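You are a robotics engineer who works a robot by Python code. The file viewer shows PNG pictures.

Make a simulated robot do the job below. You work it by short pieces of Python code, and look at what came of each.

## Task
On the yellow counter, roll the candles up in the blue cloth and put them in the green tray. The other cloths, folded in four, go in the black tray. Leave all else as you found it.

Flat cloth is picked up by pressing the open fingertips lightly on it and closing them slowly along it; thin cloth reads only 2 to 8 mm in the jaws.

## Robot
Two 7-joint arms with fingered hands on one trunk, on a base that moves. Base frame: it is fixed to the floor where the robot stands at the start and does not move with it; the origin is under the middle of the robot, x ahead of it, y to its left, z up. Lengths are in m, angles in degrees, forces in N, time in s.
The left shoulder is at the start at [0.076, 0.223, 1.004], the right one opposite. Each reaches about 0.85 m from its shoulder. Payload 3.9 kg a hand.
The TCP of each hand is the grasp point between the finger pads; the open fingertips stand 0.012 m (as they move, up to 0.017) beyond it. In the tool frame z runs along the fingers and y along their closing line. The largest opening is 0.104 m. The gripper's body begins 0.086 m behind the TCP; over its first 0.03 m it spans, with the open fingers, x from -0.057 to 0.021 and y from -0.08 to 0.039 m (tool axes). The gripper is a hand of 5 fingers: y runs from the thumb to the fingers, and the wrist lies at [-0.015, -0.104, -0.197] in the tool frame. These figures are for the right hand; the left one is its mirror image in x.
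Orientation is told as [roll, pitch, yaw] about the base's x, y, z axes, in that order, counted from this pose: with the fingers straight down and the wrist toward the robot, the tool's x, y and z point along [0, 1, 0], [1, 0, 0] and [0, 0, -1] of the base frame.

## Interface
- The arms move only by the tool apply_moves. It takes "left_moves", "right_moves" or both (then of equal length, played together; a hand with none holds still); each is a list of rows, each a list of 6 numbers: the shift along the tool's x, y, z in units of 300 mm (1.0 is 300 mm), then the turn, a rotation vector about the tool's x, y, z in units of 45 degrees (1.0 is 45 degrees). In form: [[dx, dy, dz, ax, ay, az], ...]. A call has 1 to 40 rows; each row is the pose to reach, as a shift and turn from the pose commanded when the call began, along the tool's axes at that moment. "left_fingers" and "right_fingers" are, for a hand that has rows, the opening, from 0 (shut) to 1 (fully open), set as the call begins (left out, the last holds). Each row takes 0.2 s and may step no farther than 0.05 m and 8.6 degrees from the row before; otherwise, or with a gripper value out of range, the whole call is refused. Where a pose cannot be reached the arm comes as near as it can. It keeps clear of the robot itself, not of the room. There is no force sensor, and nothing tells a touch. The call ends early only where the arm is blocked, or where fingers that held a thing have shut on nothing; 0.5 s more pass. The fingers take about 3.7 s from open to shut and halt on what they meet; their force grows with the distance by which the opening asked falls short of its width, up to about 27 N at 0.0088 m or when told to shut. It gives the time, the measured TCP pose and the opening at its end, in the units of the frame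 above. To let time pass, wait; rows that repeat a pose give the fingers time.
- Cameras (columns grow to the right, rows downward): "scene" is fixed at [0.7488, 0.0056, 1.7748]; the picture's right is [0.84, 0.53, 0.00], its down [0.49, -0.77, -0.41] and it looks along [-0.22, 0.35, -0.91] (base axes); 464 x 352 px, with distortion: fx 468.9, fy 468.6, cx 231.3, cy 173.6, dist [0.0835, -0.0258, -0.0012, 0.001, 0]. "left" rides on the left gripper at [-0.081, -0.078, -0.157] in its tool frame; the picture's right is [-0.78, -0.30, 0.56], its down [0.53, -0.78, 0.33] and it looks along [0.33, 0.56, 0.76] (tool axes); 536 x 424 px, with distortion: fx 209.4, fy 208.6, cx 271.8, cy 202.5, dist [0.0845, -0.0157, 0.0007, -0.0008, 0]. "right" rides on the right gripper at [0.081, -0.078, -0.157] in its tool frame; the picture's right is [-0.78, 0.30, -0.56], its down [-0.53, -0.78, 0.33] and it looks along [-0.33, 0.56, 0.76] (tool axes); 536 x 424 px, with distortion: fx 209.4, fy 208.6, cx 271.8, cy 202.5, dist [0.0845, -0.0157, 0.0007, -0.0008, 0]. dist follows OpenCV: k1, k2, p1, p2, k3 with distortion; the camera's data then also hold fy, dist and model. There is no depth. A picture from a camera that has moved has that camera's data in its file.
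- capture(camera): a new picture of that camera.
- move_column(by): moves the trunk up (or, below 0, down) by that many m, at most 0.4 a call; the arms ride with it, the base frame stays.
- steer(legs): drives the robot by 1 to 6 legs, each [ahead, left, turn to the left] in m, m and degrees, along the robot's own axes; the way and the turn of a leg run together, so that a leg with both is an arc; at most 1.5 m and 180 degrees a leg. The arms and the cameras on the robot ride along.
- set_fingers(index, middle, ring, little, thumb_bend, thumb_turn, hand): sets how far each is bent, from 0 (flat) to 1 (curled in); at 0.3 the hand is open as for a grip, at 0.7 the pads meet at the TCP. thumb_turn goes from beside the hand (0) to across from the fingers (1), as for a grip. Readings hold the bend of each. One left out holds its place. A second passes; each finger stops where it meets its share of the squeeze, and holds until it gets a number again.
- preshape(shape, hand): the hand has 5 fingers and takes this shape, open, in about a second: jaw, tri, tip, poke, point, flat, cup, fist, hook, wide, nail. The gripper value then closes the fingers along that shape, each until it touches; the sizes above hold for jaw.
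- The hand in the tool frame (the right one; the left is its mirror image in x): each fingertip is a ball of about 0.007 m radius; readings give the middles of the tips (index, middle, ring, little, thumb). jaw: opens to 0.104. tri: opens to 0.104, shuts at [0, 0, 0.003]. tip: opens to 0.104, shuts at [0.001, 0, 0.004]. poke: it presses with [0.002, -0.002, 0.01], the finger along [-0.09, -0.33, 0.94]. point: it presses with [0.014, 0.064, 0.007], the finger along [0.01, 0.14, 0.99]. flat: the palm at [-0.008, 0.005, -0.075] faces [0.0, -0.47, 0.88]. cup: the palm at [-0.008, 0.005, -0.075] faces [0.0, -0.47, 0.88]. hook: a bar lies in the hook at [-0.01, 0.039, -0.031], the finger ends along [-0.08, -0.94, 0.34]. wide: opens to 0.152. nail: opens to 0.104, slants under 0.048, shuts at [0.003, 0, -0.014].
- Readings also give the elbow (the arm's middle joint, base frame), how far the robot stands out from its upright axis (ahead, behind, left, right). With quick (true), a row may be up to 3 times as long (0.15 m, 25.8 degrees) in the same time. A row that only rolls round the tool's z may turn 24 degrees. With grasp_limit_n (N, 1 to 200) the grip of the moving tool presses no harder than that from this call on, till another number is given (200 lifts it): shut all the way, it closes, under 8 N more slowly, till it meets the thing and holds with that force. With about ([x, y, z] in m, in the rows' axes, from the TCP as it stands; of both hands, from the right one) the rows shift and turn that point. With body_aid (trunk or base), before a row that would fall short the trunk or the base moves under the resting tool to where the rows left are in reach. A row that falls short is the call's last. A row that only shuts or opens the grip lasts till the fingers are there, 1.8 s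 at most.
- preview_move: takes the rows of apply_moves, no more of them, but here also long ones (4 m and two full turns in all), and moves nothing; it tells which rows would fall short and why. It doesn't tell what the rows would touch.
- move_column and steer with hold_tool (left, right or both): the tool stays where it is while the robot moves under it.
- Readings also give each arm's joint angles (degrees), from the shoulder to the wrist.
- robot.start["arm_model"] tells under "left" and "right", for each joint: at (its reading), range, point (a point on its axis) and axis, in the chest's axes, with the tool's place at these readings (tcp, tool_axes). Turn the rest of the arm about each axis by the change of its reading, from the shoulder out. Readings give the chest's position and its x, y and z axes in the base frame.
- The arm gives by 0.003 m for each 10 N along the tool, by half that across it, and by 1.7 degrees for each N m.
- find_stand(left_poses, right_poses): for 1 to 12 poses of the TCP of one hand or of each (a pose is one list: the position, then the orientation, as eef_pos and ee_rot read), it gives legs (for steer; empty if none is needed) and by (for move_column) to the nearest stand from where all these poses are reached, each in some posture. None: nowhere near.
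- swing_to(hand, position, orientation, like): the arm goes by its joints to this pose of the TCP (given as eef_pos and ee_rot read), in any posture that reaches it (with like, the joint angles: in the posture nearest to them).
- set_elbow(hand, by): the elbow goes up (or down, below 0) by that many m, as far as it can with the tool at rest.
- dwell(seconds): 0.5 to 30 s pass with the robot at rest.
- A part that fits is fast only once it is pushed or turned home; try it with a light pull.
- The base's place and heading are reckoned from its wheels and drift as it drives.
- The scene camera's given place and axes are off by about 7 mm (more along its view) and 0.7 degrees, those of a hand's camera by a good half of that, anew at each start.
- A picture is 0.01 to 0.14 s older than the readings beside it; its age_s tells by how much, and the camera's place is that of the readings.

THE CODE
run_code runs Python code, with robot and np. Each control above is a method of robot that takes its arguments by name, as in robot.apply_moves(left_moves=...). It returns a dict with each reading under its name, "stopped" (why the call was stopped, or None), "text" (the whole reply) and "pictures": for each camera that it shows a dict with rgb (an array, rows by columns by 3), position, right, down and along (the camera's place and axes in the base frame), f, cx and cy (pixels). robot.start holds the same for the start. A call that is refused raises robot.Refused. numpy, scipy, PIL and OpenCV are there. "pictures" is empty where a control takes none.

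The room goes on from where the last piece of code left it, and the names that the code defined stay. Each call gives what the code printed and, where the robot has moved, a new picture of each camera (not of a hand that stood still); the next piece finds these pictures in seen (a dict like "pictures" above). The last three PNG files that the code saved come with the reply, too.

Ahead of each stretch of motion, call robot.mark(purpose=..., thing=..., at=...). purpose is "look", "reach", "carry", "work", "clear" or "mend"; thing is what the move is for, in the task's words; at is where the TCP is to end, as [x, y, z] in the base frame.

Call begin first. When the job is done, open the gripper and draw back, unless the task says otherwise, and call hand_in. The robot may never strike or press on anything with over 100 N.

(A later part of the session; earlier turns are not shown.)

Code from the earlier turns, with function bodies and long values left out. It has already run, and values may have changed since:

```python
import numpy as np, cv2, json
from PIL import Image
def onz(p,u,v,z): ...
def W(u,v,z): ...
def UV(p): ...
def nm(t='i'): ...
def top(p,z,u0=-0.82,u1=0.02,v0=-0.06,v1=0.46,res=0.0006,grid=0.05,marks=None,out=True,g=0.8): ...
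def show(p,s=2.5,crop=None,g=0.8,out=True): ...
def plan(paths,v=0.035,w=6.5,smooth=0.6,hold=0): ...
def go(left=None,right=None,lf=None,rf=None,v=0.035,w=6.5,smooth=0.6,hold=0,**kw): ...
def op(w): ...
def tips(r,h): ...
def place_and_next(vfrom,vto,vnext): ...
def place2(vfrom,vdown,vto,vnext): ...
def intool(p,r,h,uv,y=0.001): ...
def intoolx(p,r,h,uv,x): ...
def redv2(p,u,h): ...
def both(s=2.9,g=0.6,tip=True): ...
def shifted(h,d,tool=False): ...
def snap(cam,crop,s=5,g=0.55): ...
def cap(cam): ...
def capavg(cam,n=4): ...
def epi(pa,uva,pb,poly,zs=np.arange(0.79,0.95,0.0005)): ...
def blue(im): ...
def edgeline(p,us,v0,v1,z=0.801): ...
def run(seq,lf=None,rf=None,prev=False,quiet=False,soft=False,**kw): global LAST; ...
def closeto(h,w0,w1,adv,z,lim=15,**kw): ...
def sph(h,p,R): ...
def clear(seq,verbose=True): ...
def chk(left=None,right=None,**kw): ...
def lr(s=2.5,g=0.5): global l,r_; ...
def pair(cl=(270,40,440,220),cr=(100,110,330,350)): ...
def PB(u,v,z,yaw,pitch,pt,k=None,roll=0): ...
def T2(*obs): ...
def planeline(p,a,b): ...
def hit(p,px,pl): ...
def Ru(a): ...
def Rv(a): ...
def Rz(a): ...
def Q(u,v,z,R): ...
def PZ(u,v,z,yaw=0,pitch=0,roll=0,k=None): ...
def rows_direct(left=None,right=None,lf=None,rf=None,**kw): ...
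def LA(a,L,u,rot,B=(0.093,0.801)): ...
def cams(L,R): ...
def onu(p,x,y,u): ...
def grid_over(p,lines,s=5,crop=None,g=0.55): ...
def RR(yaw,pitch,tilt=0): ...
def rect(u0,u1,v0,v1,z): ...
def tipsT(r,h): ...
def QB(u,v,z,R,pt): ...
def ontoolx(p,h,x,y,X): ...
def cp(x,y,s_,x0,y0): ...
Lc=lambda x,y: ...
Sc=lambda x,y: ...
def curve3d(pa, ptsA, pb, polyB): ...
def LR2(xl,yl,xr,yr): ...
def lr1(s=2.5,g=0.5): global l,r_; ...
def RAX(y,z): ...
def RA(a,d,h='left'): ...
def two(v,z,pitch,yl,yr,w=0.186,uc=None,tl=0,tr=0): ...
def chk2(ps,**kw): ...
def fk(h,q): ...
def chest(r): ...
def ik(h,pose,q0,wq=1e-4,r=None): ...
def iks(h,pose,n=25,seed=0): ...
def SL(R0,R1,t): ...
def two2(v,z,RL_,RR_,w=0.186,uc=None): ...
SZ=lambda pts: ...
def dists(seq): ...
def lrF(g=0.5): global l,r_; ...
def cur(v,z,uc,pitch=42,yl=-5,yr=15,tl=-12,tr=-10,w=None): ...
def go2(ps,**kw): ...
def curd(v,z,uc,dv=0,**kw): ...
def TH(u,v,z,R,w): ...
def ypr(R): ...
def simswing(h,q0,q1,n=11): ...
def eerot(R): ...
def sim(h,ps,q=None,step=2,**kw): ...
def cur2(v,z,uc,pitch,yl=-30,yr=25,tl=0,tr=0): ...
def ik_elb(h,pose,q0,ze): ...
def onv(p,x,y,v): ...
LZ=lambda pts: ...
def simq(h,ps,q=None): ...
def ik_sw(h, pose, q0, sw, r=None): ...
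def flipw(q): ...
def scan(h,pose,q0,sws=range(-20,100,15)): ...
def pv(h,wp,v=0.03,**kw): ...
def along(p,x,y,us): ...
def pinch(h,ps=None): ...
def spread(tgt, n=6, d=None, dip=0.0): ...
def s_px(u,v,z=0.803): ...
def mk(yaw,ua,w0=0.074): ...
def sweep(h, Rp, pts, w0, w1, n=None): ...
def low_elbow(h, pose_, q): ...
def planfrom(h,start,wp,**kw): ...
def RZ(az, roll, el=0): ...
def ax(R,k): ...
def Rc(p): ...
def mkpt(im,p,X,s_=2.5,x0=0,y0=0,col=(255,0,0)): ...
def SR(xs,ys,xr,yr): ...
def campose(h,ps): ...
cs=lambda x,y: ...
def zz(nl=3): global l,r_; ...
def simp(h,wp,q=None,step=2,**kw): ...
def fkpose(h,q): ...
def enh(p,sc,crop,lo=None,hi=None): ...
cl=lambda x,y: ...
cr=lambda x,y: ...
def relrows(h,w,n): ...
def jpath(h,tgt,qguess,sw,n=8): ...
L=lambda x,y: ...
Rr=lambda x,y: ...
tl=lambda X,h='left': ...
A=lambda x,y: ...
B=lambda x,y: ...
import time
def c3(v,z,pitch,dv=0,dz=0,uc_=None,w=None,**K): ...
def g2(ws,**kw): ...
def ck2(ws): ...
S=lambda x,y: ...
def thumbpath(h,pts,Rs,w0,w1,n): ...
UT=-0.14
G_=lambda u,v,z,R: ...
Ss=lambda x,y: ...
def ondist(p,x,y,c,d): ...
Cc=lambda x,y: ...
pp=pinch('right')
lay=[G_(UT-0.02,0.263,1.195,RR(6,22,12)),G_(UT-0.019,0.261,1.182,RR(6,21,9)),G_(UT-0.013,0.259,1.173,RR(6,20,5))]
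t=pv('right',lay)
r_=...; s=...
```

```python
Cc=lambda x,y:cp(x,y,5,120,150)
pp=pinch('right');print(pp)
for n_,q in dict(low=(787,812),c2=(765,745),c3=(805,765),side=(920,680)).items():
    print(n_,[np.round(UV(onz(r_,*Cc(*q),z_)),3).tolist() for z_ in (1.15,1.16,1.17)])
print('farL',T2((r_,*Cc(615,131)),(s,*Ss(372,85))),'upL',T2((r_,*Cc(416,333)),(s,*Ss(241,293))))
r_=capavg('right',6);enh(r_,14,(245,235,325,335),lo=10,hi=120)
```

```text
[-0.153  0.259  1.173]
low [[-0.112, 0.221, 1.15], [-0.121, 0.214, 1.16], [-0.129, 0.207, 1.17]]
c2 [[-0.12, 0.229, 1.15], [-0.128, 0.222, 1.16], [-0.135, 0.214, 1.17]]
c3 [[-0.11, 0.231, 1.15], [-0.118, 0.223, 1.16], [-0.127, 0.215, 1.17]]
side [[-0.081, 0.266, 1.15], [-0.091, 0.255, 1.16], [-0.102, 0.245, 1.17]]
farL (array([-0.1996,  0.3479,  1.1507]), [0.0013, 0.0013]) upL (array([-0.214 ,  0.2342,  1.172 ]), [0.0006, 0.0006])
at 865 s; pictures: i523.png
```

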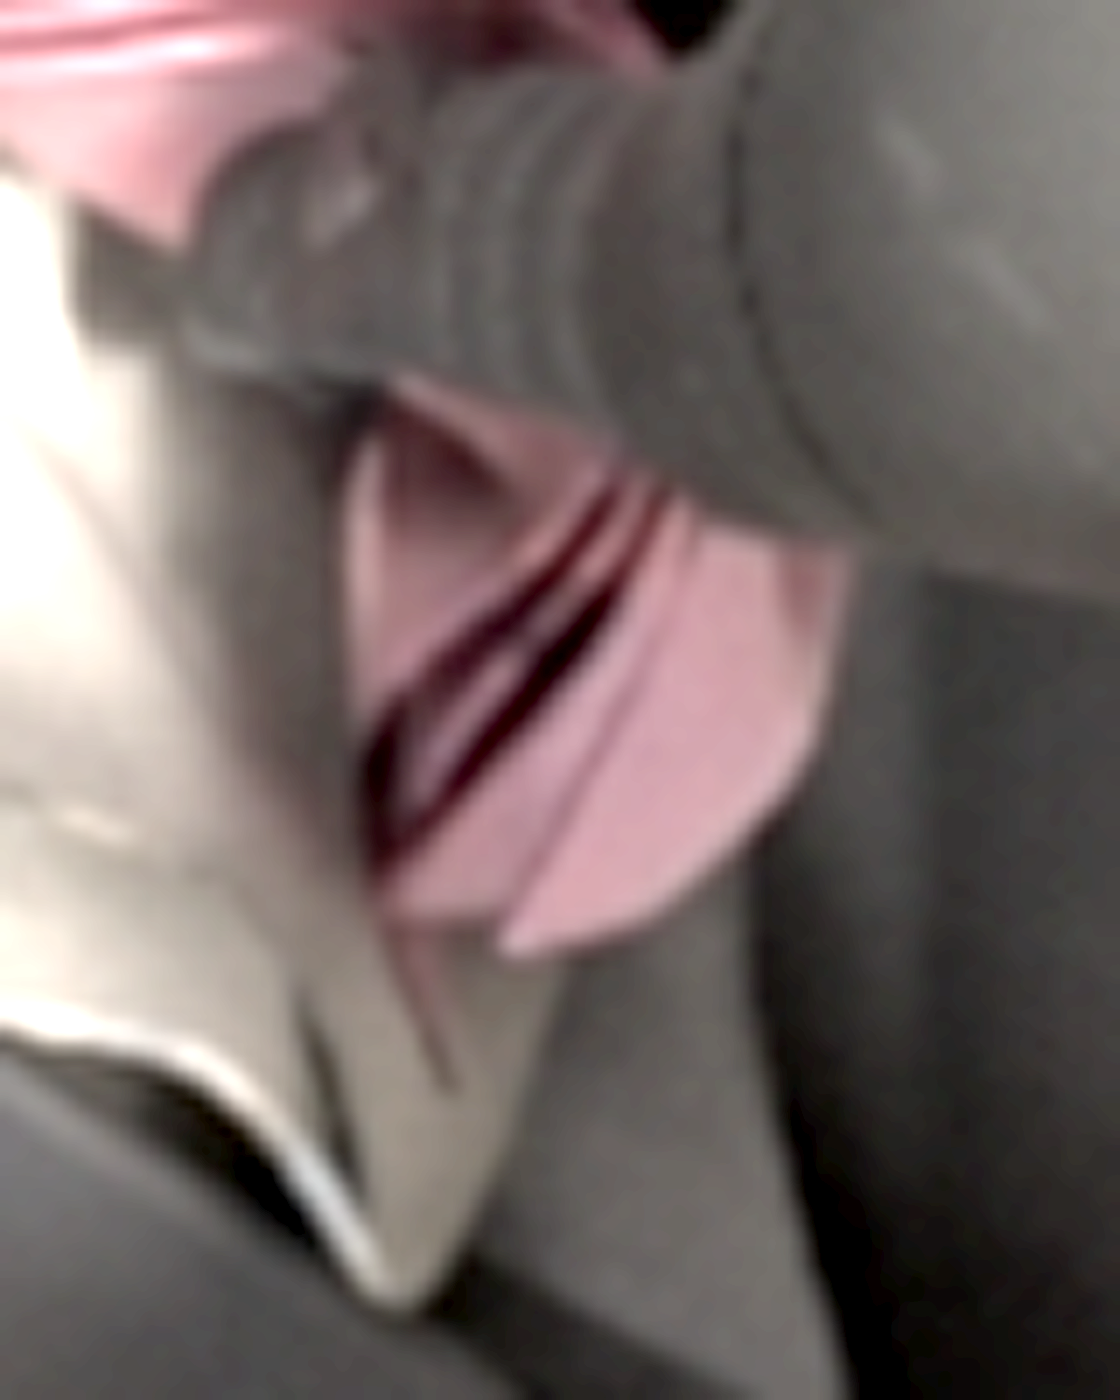

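```python
lay=[G_(-0.166,0.262,1.178,RR(5,20,7)),G_(-0.181,0.266,1.177,RR(4,20,7))]
t=pv('right',lay);print(t);clear(plan({'right':lay}))
if 'every' in t[1]:
    r=go(right=lay,v=0.007,smooth=0.4,soft=True)
    time.sleep(0.5);r_=capavg('right',4);s=cap('scene');enh(r_,5,(140,150,360,370),lo=10,hi=200);enh(r_,12,(245,235,335,335),lo=10,hi=120);show(s,5,(290,0,464,150),0.6)
```

```text
(3, 'every row is in reach\nright ')
clear {('right', 'trayfront'): (0.017, 0, 9)}
t 866.0 stopped None
  left uvz [-0.6372 -0.0137  0.9369] rot [0.0, -40.0, 61.5] w 0.0601 elb [-1.08 -0.19  1.09] q [49, 52, -93, 129, -36, -46, 93]
  right uvz [-0.1786  0.2646  1.18  ] rot [-7.3, -19.2, 107.9] w 0.0 elb [-0.23 -0.15  1.17] q [73, 26, -12, 56, 34, -71, -18]
at 866 s; pictures: scene, right, i524.png, i525.png, im526.png
```

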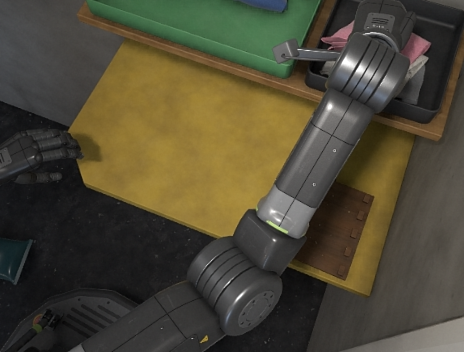

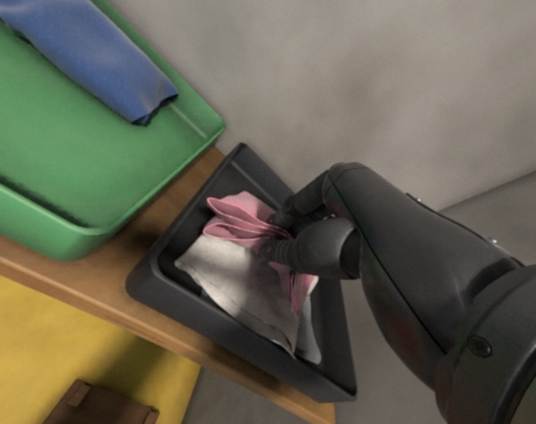

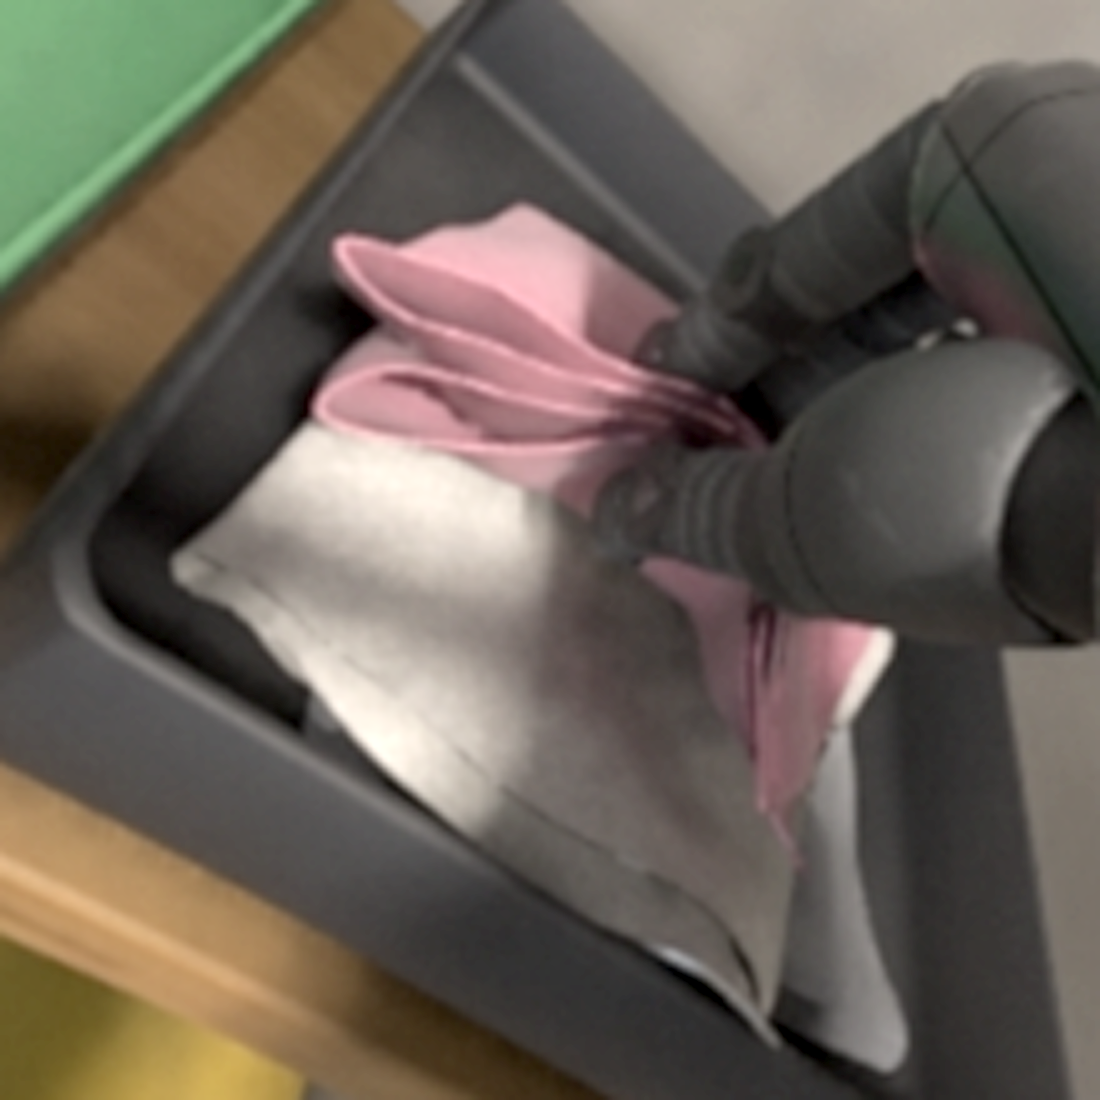

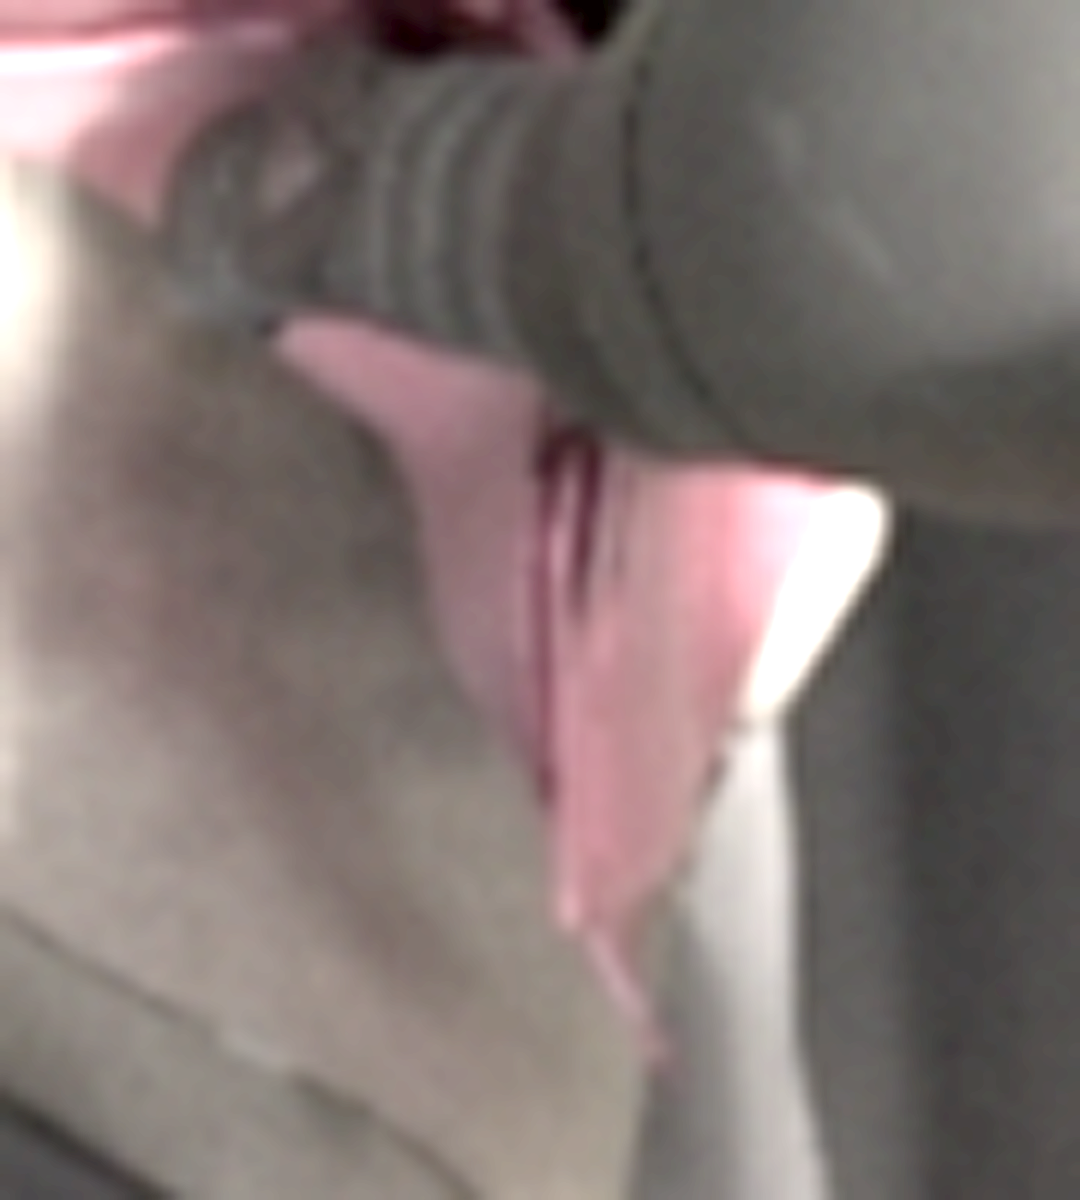

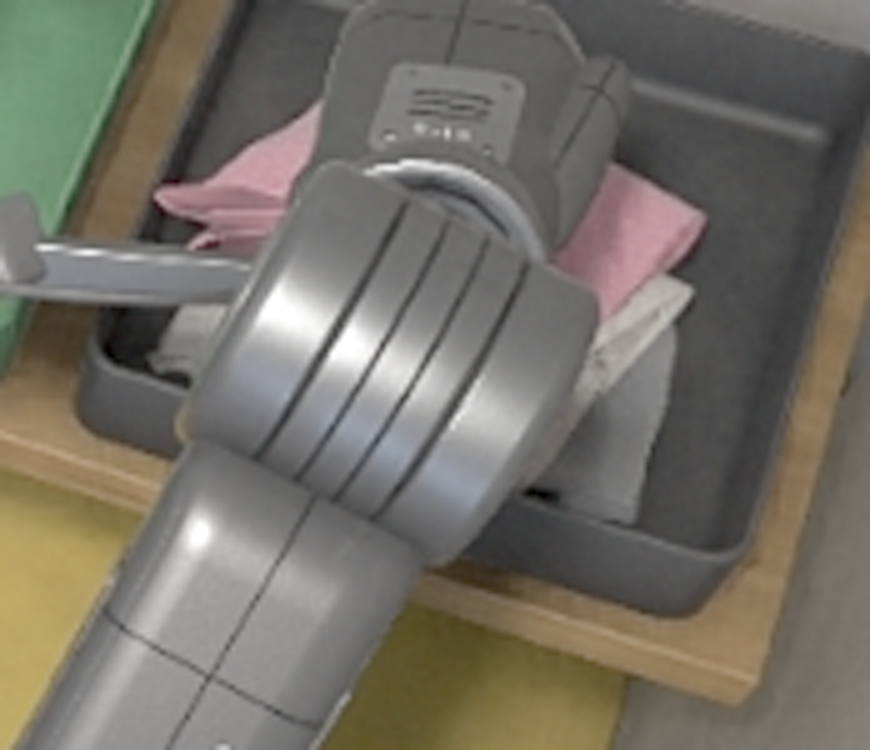

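```python
Rf=RR(5,20,4)
r=go(right=[G_(-0.168,0.26,1.1735,Rf)],v=0.007,smooth=0.35,soft=True,quiet=True)
robot.mark(purpose='clear',thing='pink cloth',at=list(map(float,W(-0.18,0.135,1.23))))
rows=[G_(-0.168,0.26-0.003*(i+1)/8,1.1735+0.012*(i+1)/8,Rf) for i in range(8)]
r=run({'right':rows},rf=op(0.046),soft=True)
print(np.round([UV(t) for t in tips(r,'right')],3))
time.sleep(0.5);r_=capavg('right',4);s=cap('scene');enh(r_,5,(130,150,350,370),lo=10,hi=200);show(s,5,(290,0,464,150),0.6)
```

```text
t 869.1 stopped None
  left uvz [-0.6371 -0.0137  0.9369] rot [0.0, -40.0, 61.5] w 0.0601 elb [-1.08 -0.19  1.09] q [49, 52, -93, 129, -36, -46, 93]
  right uvz [-0.1651  0.2556  1.1885] rot [-4.1, -19.5, 107.9] w 0.0446 elb [-0.22 -0.15  1.17] q [74, 28, -10, 54, 38, -73, -20]
[[-0.174  0.285  1.194]
 [-0.157  0.286  1.195]
 [-0.142  0.286  1.2  ]
 [-0.126  0.286  1.213]
 [-0.162  0.227  1.175]]
at 869 s; pictures: scene, right, i527.png, im528.png
```

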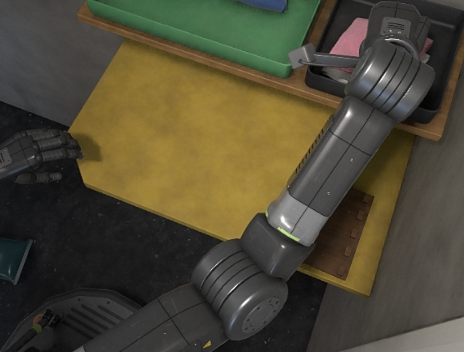

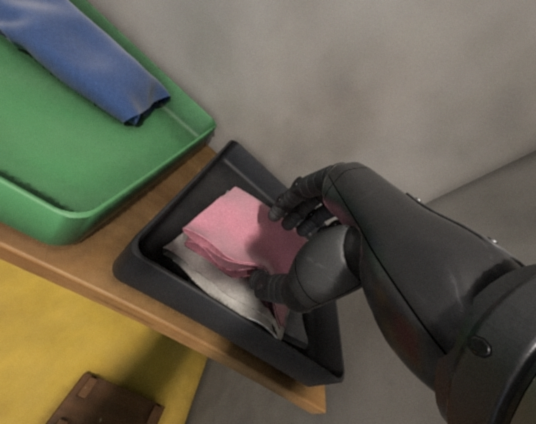

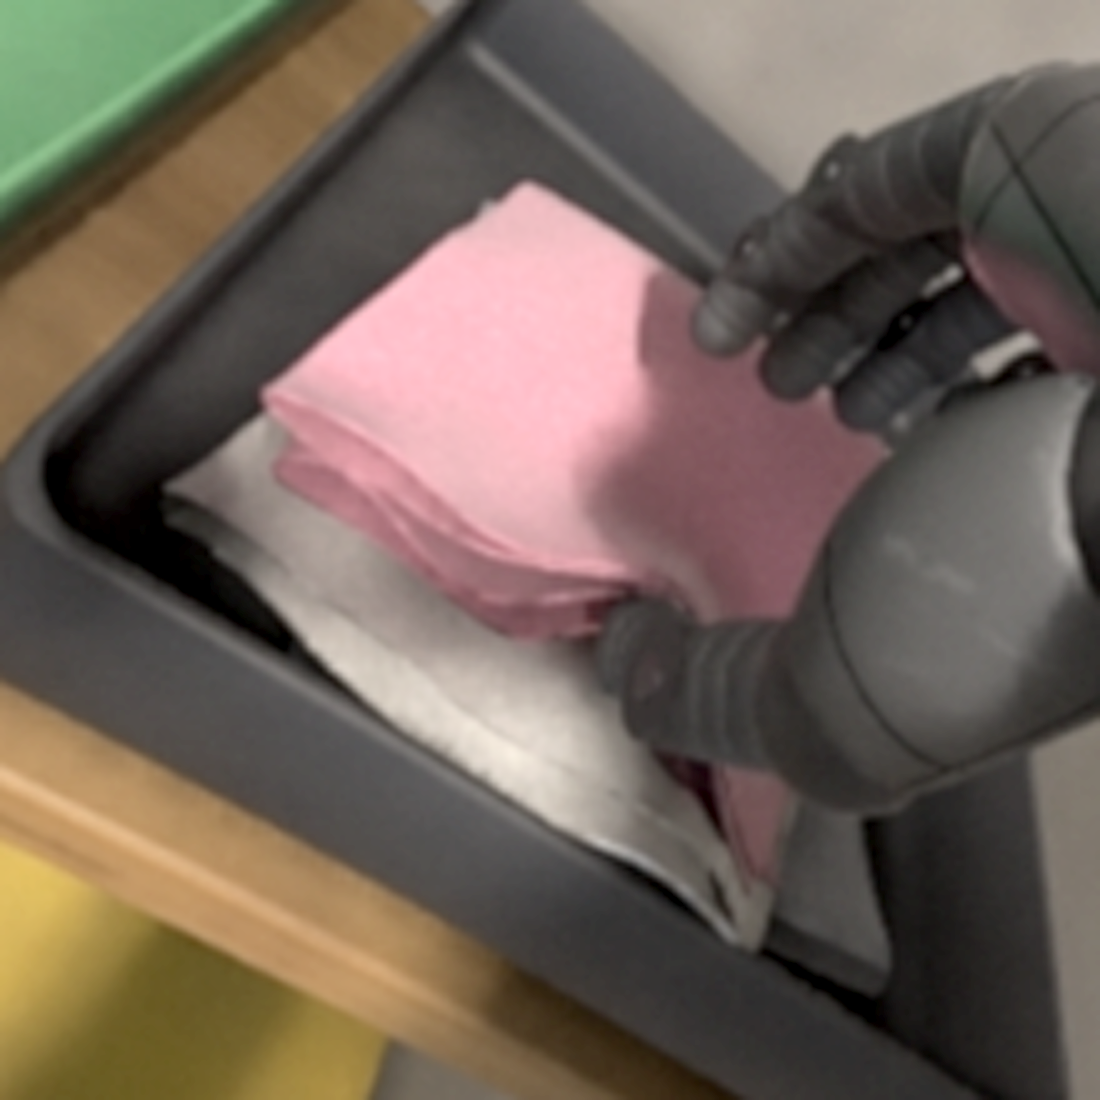

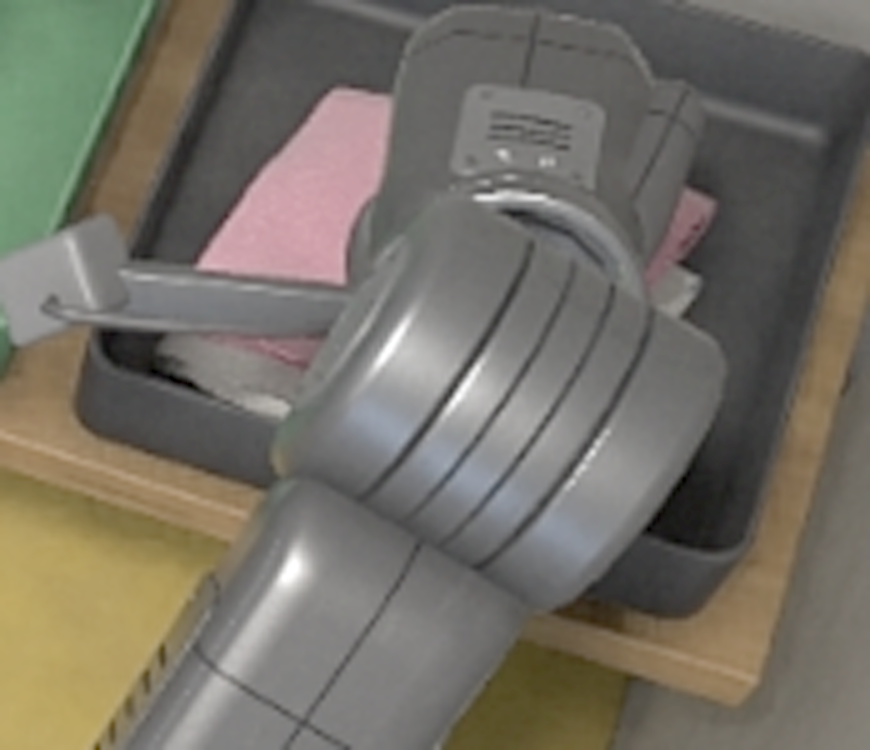

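```python
wd=[G_(-0.168,0.243,1.191,RR(5,19,3)),G_(-0.168,0.225,1.203,RR(5,19,2)),G_(-0.17,0.19,1.222,RR(5,23)),G_(-0.175,0.14,1.228,RR(6,29))]
t=pv('right',wd);print(t);clear(plan({'right':wd}))
if 'every' in t[1]:
    r=go(right=wd,v=0.016,smooth=0.45,soft=True)
    time.sleep(0.5);r_=capavg('right',4);s=cap('scene');enh(r_,5,(130,80,350,300),lo=10,hi=200);show(s,5,(290,0,464,150),0.6)
```

```text
(6, 'every row is in reach\nright ')
clear {}
t 871.5 stopped None
  left uvz [-0.637  -0.0139  0.937 ] rot [0.0, -40.0, 61.5] w 0.0601 elb [-1.08 -0.19  1.09] q [49, 52, -93, 129, -36, -46, 93]
  right uvz [-0.1721  0.1381  1.2311] rot [0.1, -29.1, 107.4] w 0.0446 elb [-0.18 -0.21  1.1 ] q [56, 36, 5, 91, 48, -84, -9]
at 872 s; pictures: scene, right, i529.png, im530.png
```

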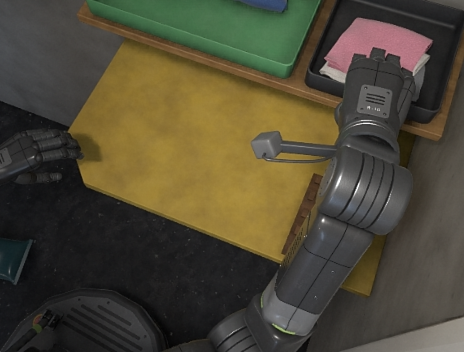

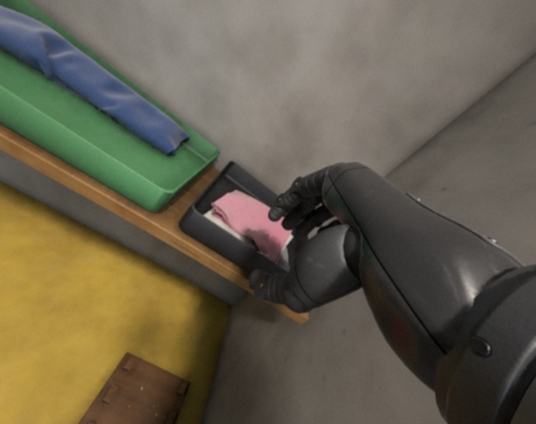

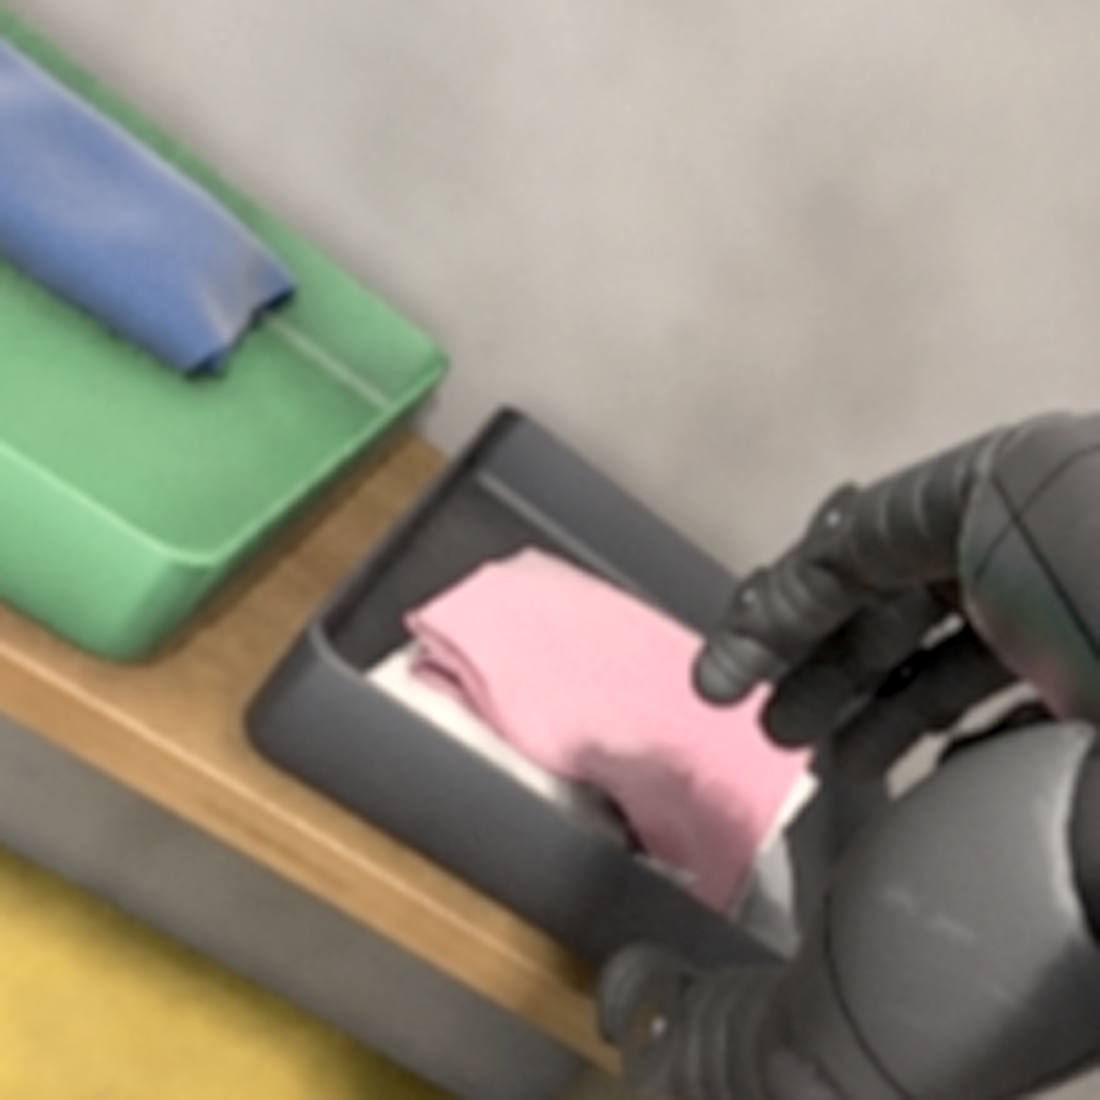

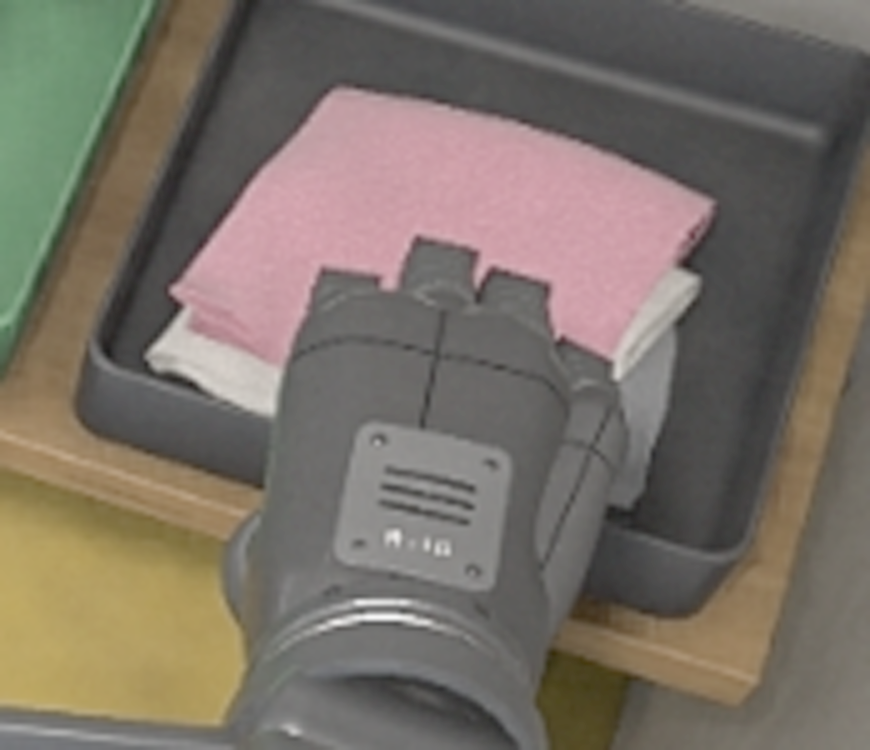

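```python
Cc=lambda x,y:cp(x,y,5,130,80)
print('nearL',T2((r_,*Cc(408,620)),(s,*Ss(171,292))),'farL',T2((r_,*Cc(530,548)),(s,*Ss(335,88))))
print('rim FL',T2((r_,*Cc(322,645)),(s,*Ss(100,365))))
r_=capavg('right',6)
enh(r_,12,(195,175,305,280),lo=20,hi=230)
show(r_,4.5,(0,0,240,220),0.6)
```

```text
nearL (array([-0.2345,  0.2317,  1.1653]), [0.0001, 0.0001]) farL (array([-0.2109,  0.3478,  1.1447]), [0.0013, 0.0013])
rim FL (array([-0.2465,  0.1912,  1.1739]), [0.0007, 0.0007])
at 872 s; pictures: i531.png, im532.png
```

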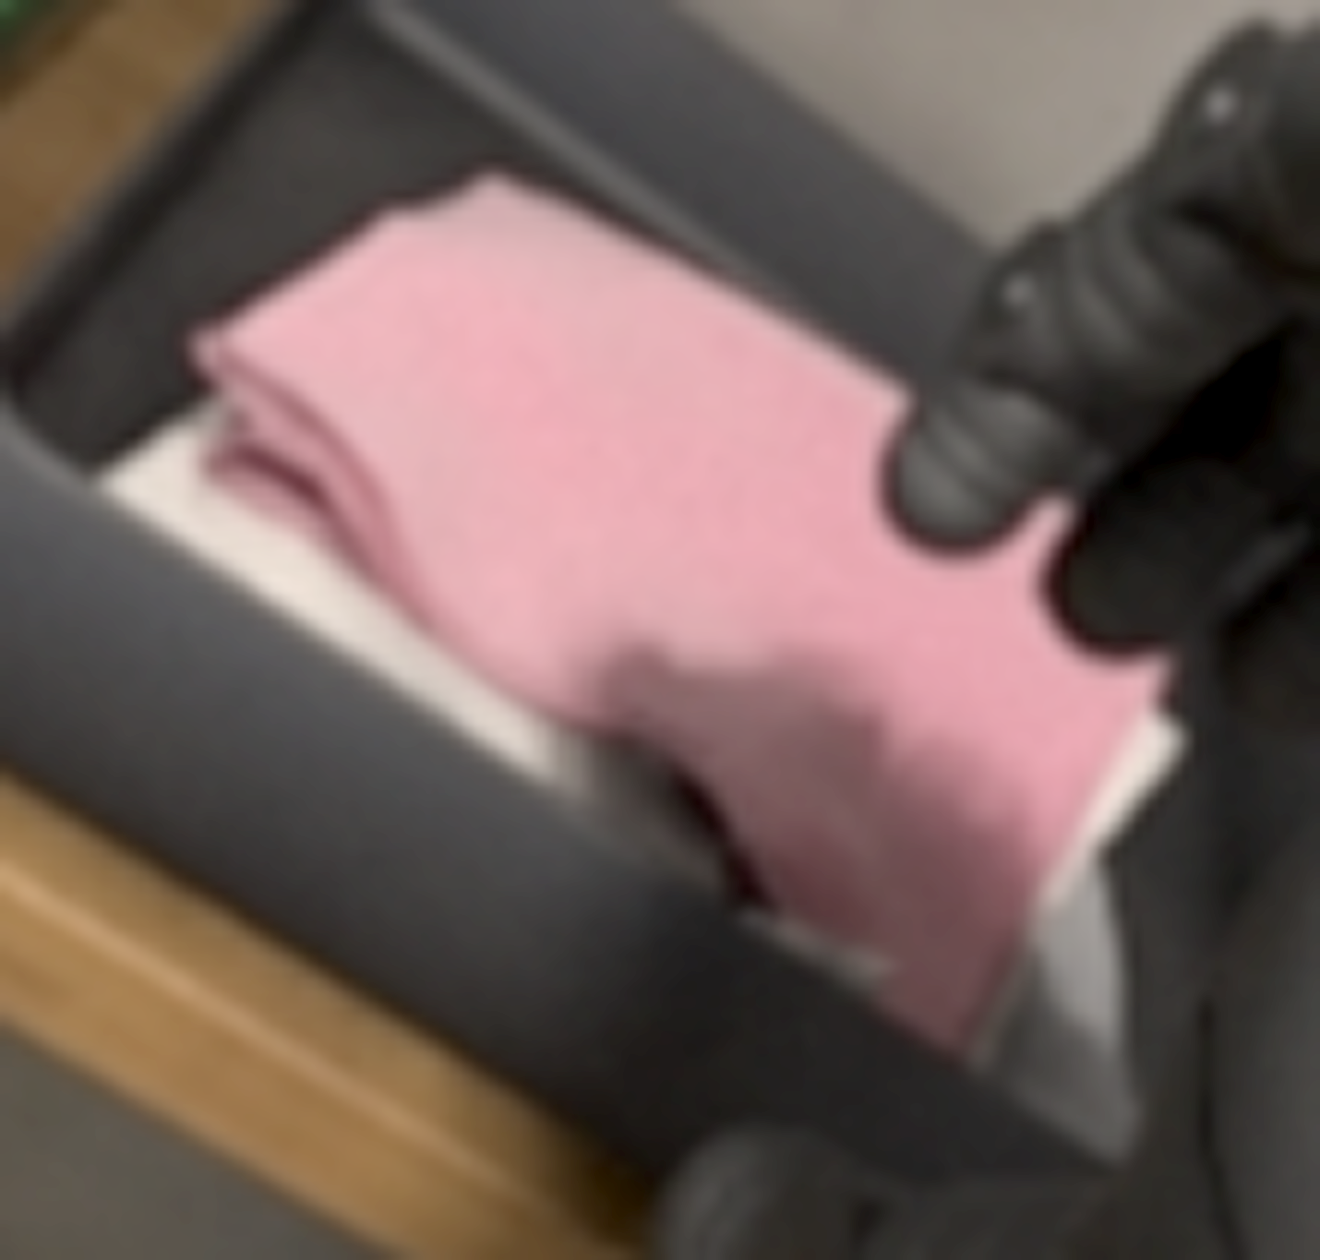

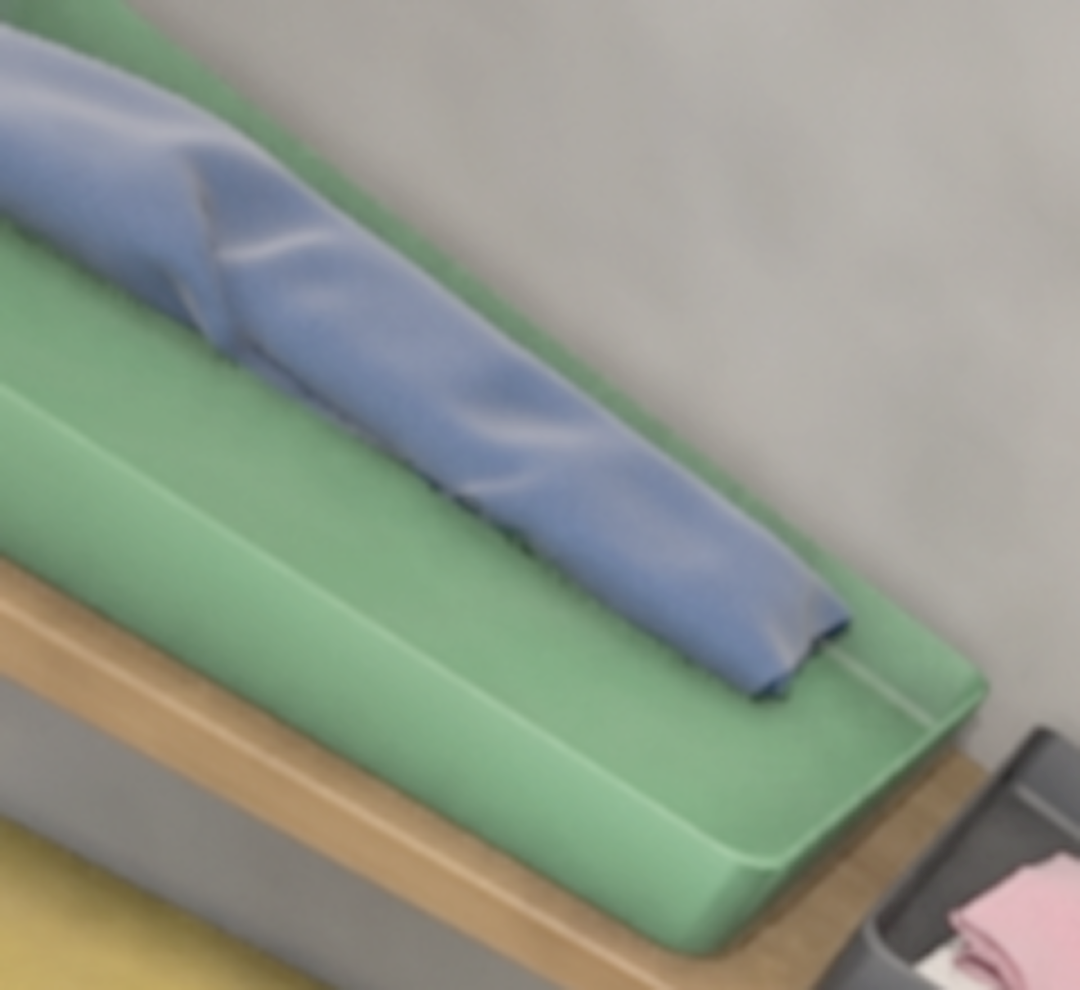

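```python
wd=[G_(-0.215,0.085,1.215,RR(6,35)),G_(-0.29,0.03,1.14,RR(6,44)),G_(-0.35,0.0,1.05,RR(6,50))]
t=pv('right',wd);print(t);clear(plan({'right':wd}));simp('right',wd)
robot.mark(purpose='clear',thing='pink cloth',at=list(map(float,wd[-1][0])))
if 'every' in t[1]:
    r=go(right=wd,v=0.026,rf=1.0,soft=True)
    time.sleep(1.0);s=capavg('scene',4);show(s,2.5,None,0.7);top(s,1.16,-0.3,0.0,0.15,0.43,0.0004)
```

```text
(12, 'every row is in reach\nright ')
clear {}
   [52, 36, 7, 96, 47, -84, -7] 0.0 [-0.18 -0.22  1.09]
   [39, 34, 14, 114, 47, -83, -2] 0.0 [-0.2  -0.26  1.04]
   [24, 27, 18, 128, 43, -77, -2] 0.0 [-0.23 -0.3   0.98]
   [10, 18, 18, 136, 38, -67, -6] 0.0 [-0.29 -0.36  0.93]
   [-4, 10, 15, 139, 34, -51, -13] 0.0 [-0.34 -0.43  0.91]
   [-8, 8, 13, 139, 34, -47, -15] 0.0 [-0.35 -0.45  0.91]
t 875.4 stopped None
  left uvz [-0.6378 -0.0149  0.9374] rot [0.0, -40.0, 61.5] w 0.0601 elb [-1.08 -0.19  1.09] q [49, 52, -93, 129, -36, -46, 93]
  right uvz [-0.3467 -0.0015  1.0518] rot [-0.1, -50.2, 107.2] w 0.0955 elb [-0.32 -0.46  0.92] q [-10, 14, 11, 139, 30, -43, -8]
at 879 s; pictures: scene, right, im533.png, top534.png
```

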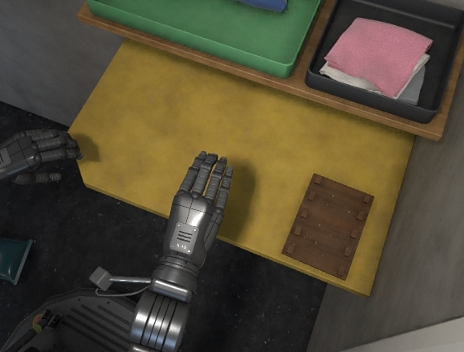

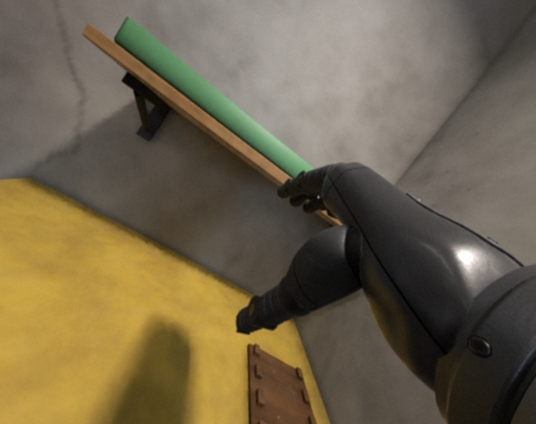

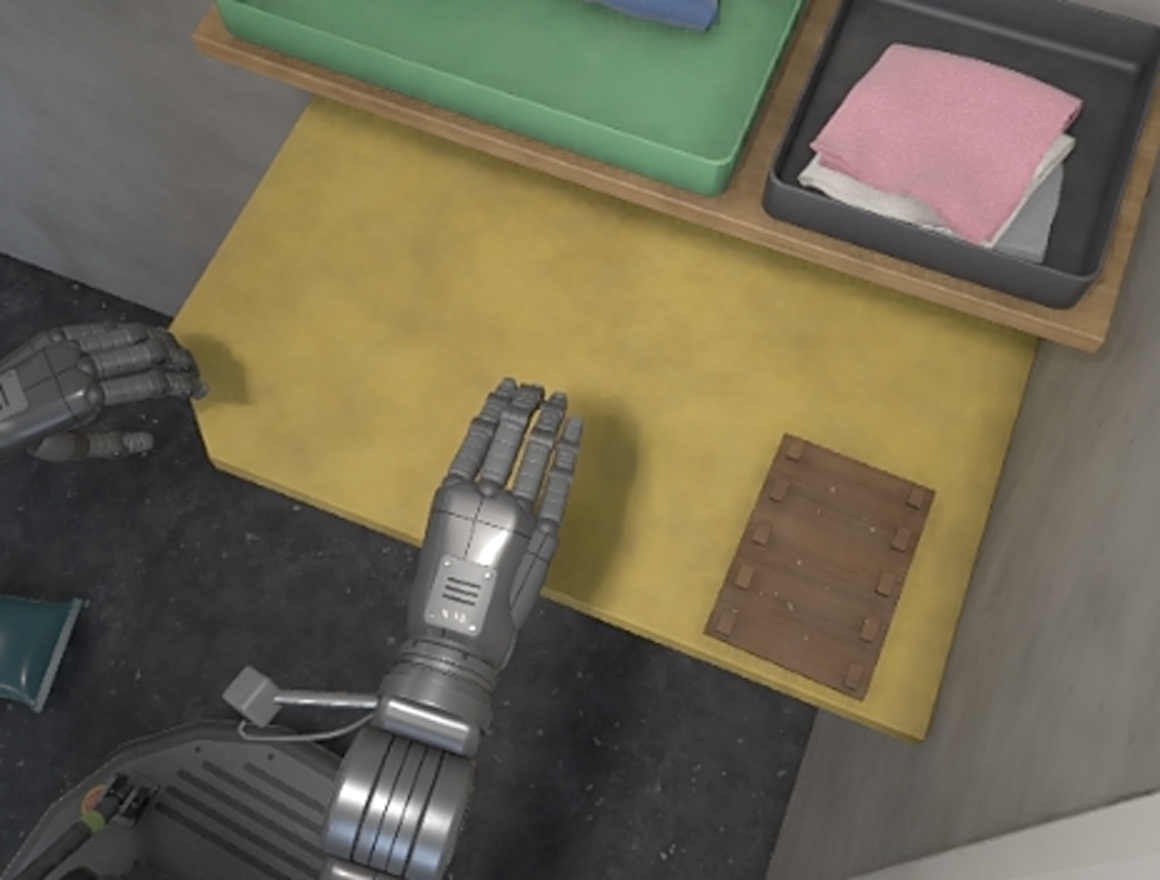

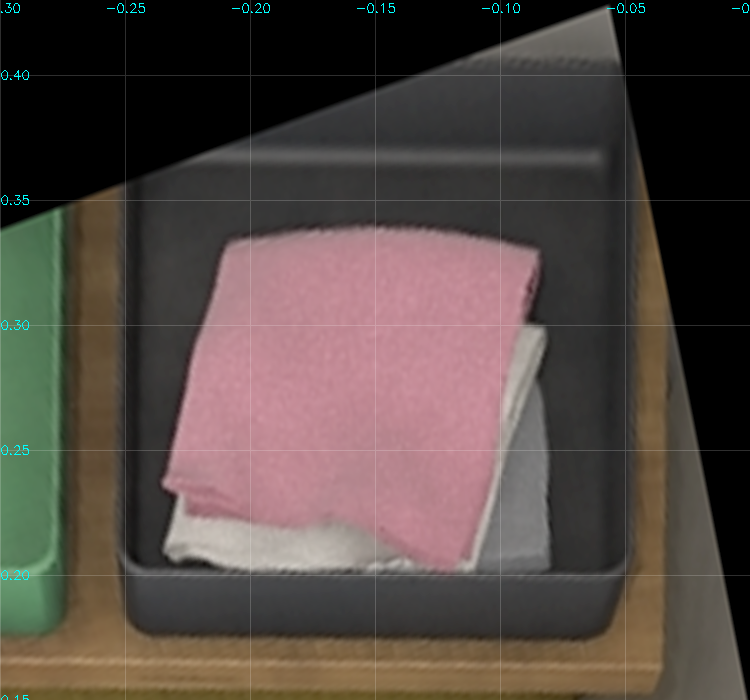

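```python
s0=robot.start['pictures']['scene']['rgb'];s=capavg('scene',4)
im=np.hstack([cv2.resize(x,None,fx=2,fy=2,interpolation=cv2.INTER_CUBIC) for x in (s0,s['rgb'])]);Image.fromarray((255*(im/255.)**0.7).astype('u1')).save(nm())
```

```text
at 883 s; pictures: i535.png
```

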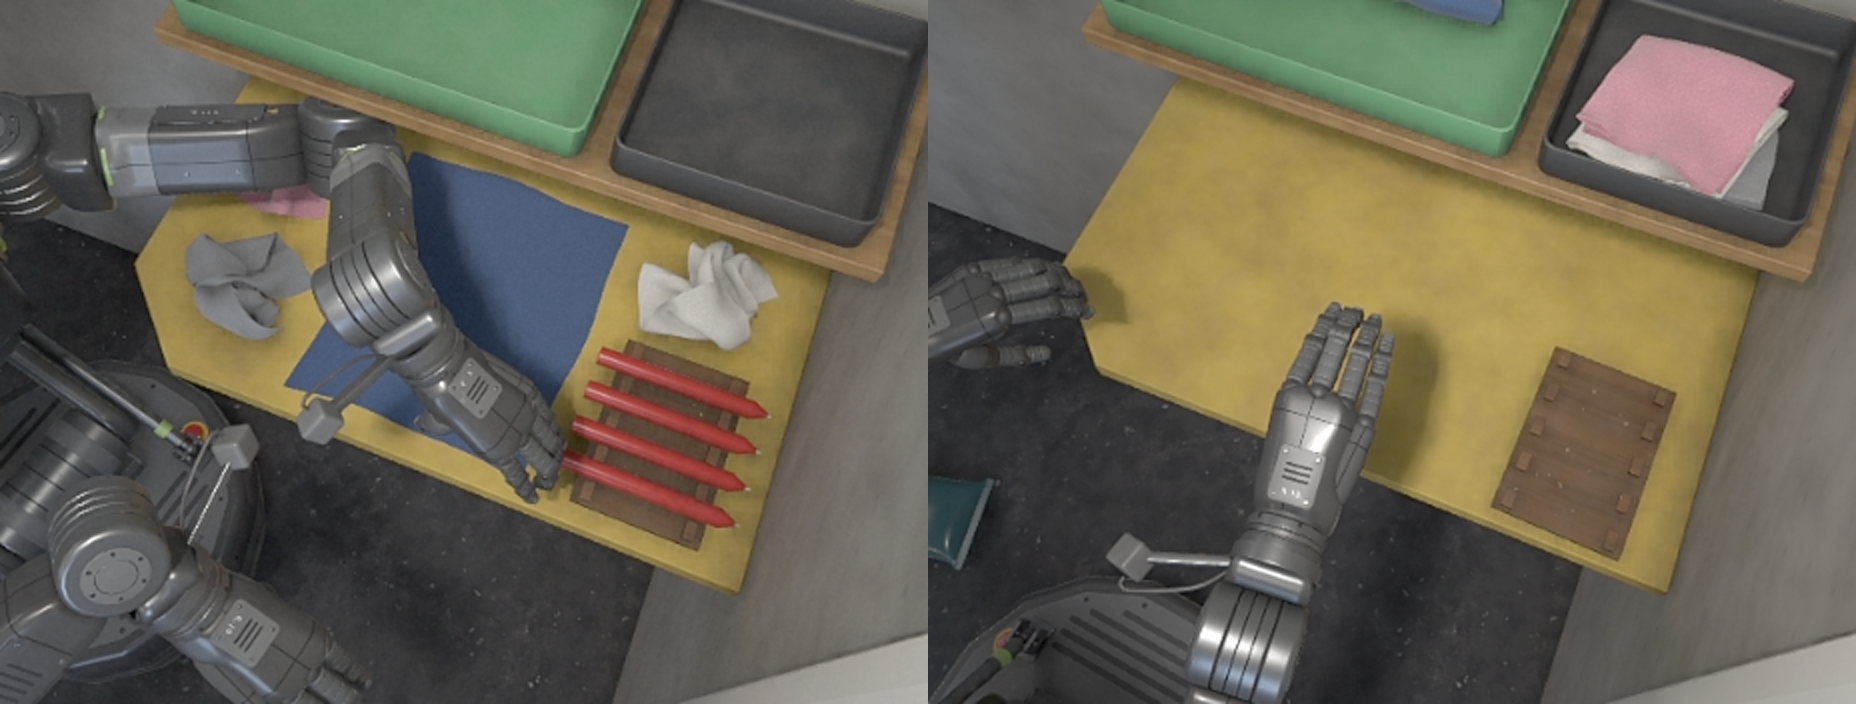

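```python
for z_ in (0.0,0.05,0.1): print(z_,[np.round(onz(s,x,y,z_),3).tolist() for x,y in [(33,241),(16,284),(1,240),(1,277)]])
print({k:v for k,v in robot.start.items() if 'stand' in k or 'base' in k})
ims=[robot.start['pictures'][c]['rgb'] for c in ('left','right')]
Image.fromarray((255*(cv2.resize(np.hstack(ims),None,fx=1.7,fy=1.7)/255.)**0.5).astype('u1')).save(nm())
```

```text
0.0 [[-0.184, 0.009, 0.0], [-0.122, -0.144, 0.0], [-0.287, -0.052, 0.0], [-0.186, -0.155, 0.0]]
0.05 [[-0.158, 0.009, 0.05], [-0.098, -0.14, 0.05], [-0.259, -0.051, 0.05], [-0.161, -0.15, 0.05]]
0.1 [[-0.132, 0.009, 0.1], [-0.074, -0.136, 0.1], [-0.23, -0.049, 0.1], [-0.135, -0.145, 0.1]]
{'stands out': [0.69, 0.44, 0.5, 0.35]}
at 883 s; pictures: i536.png
```

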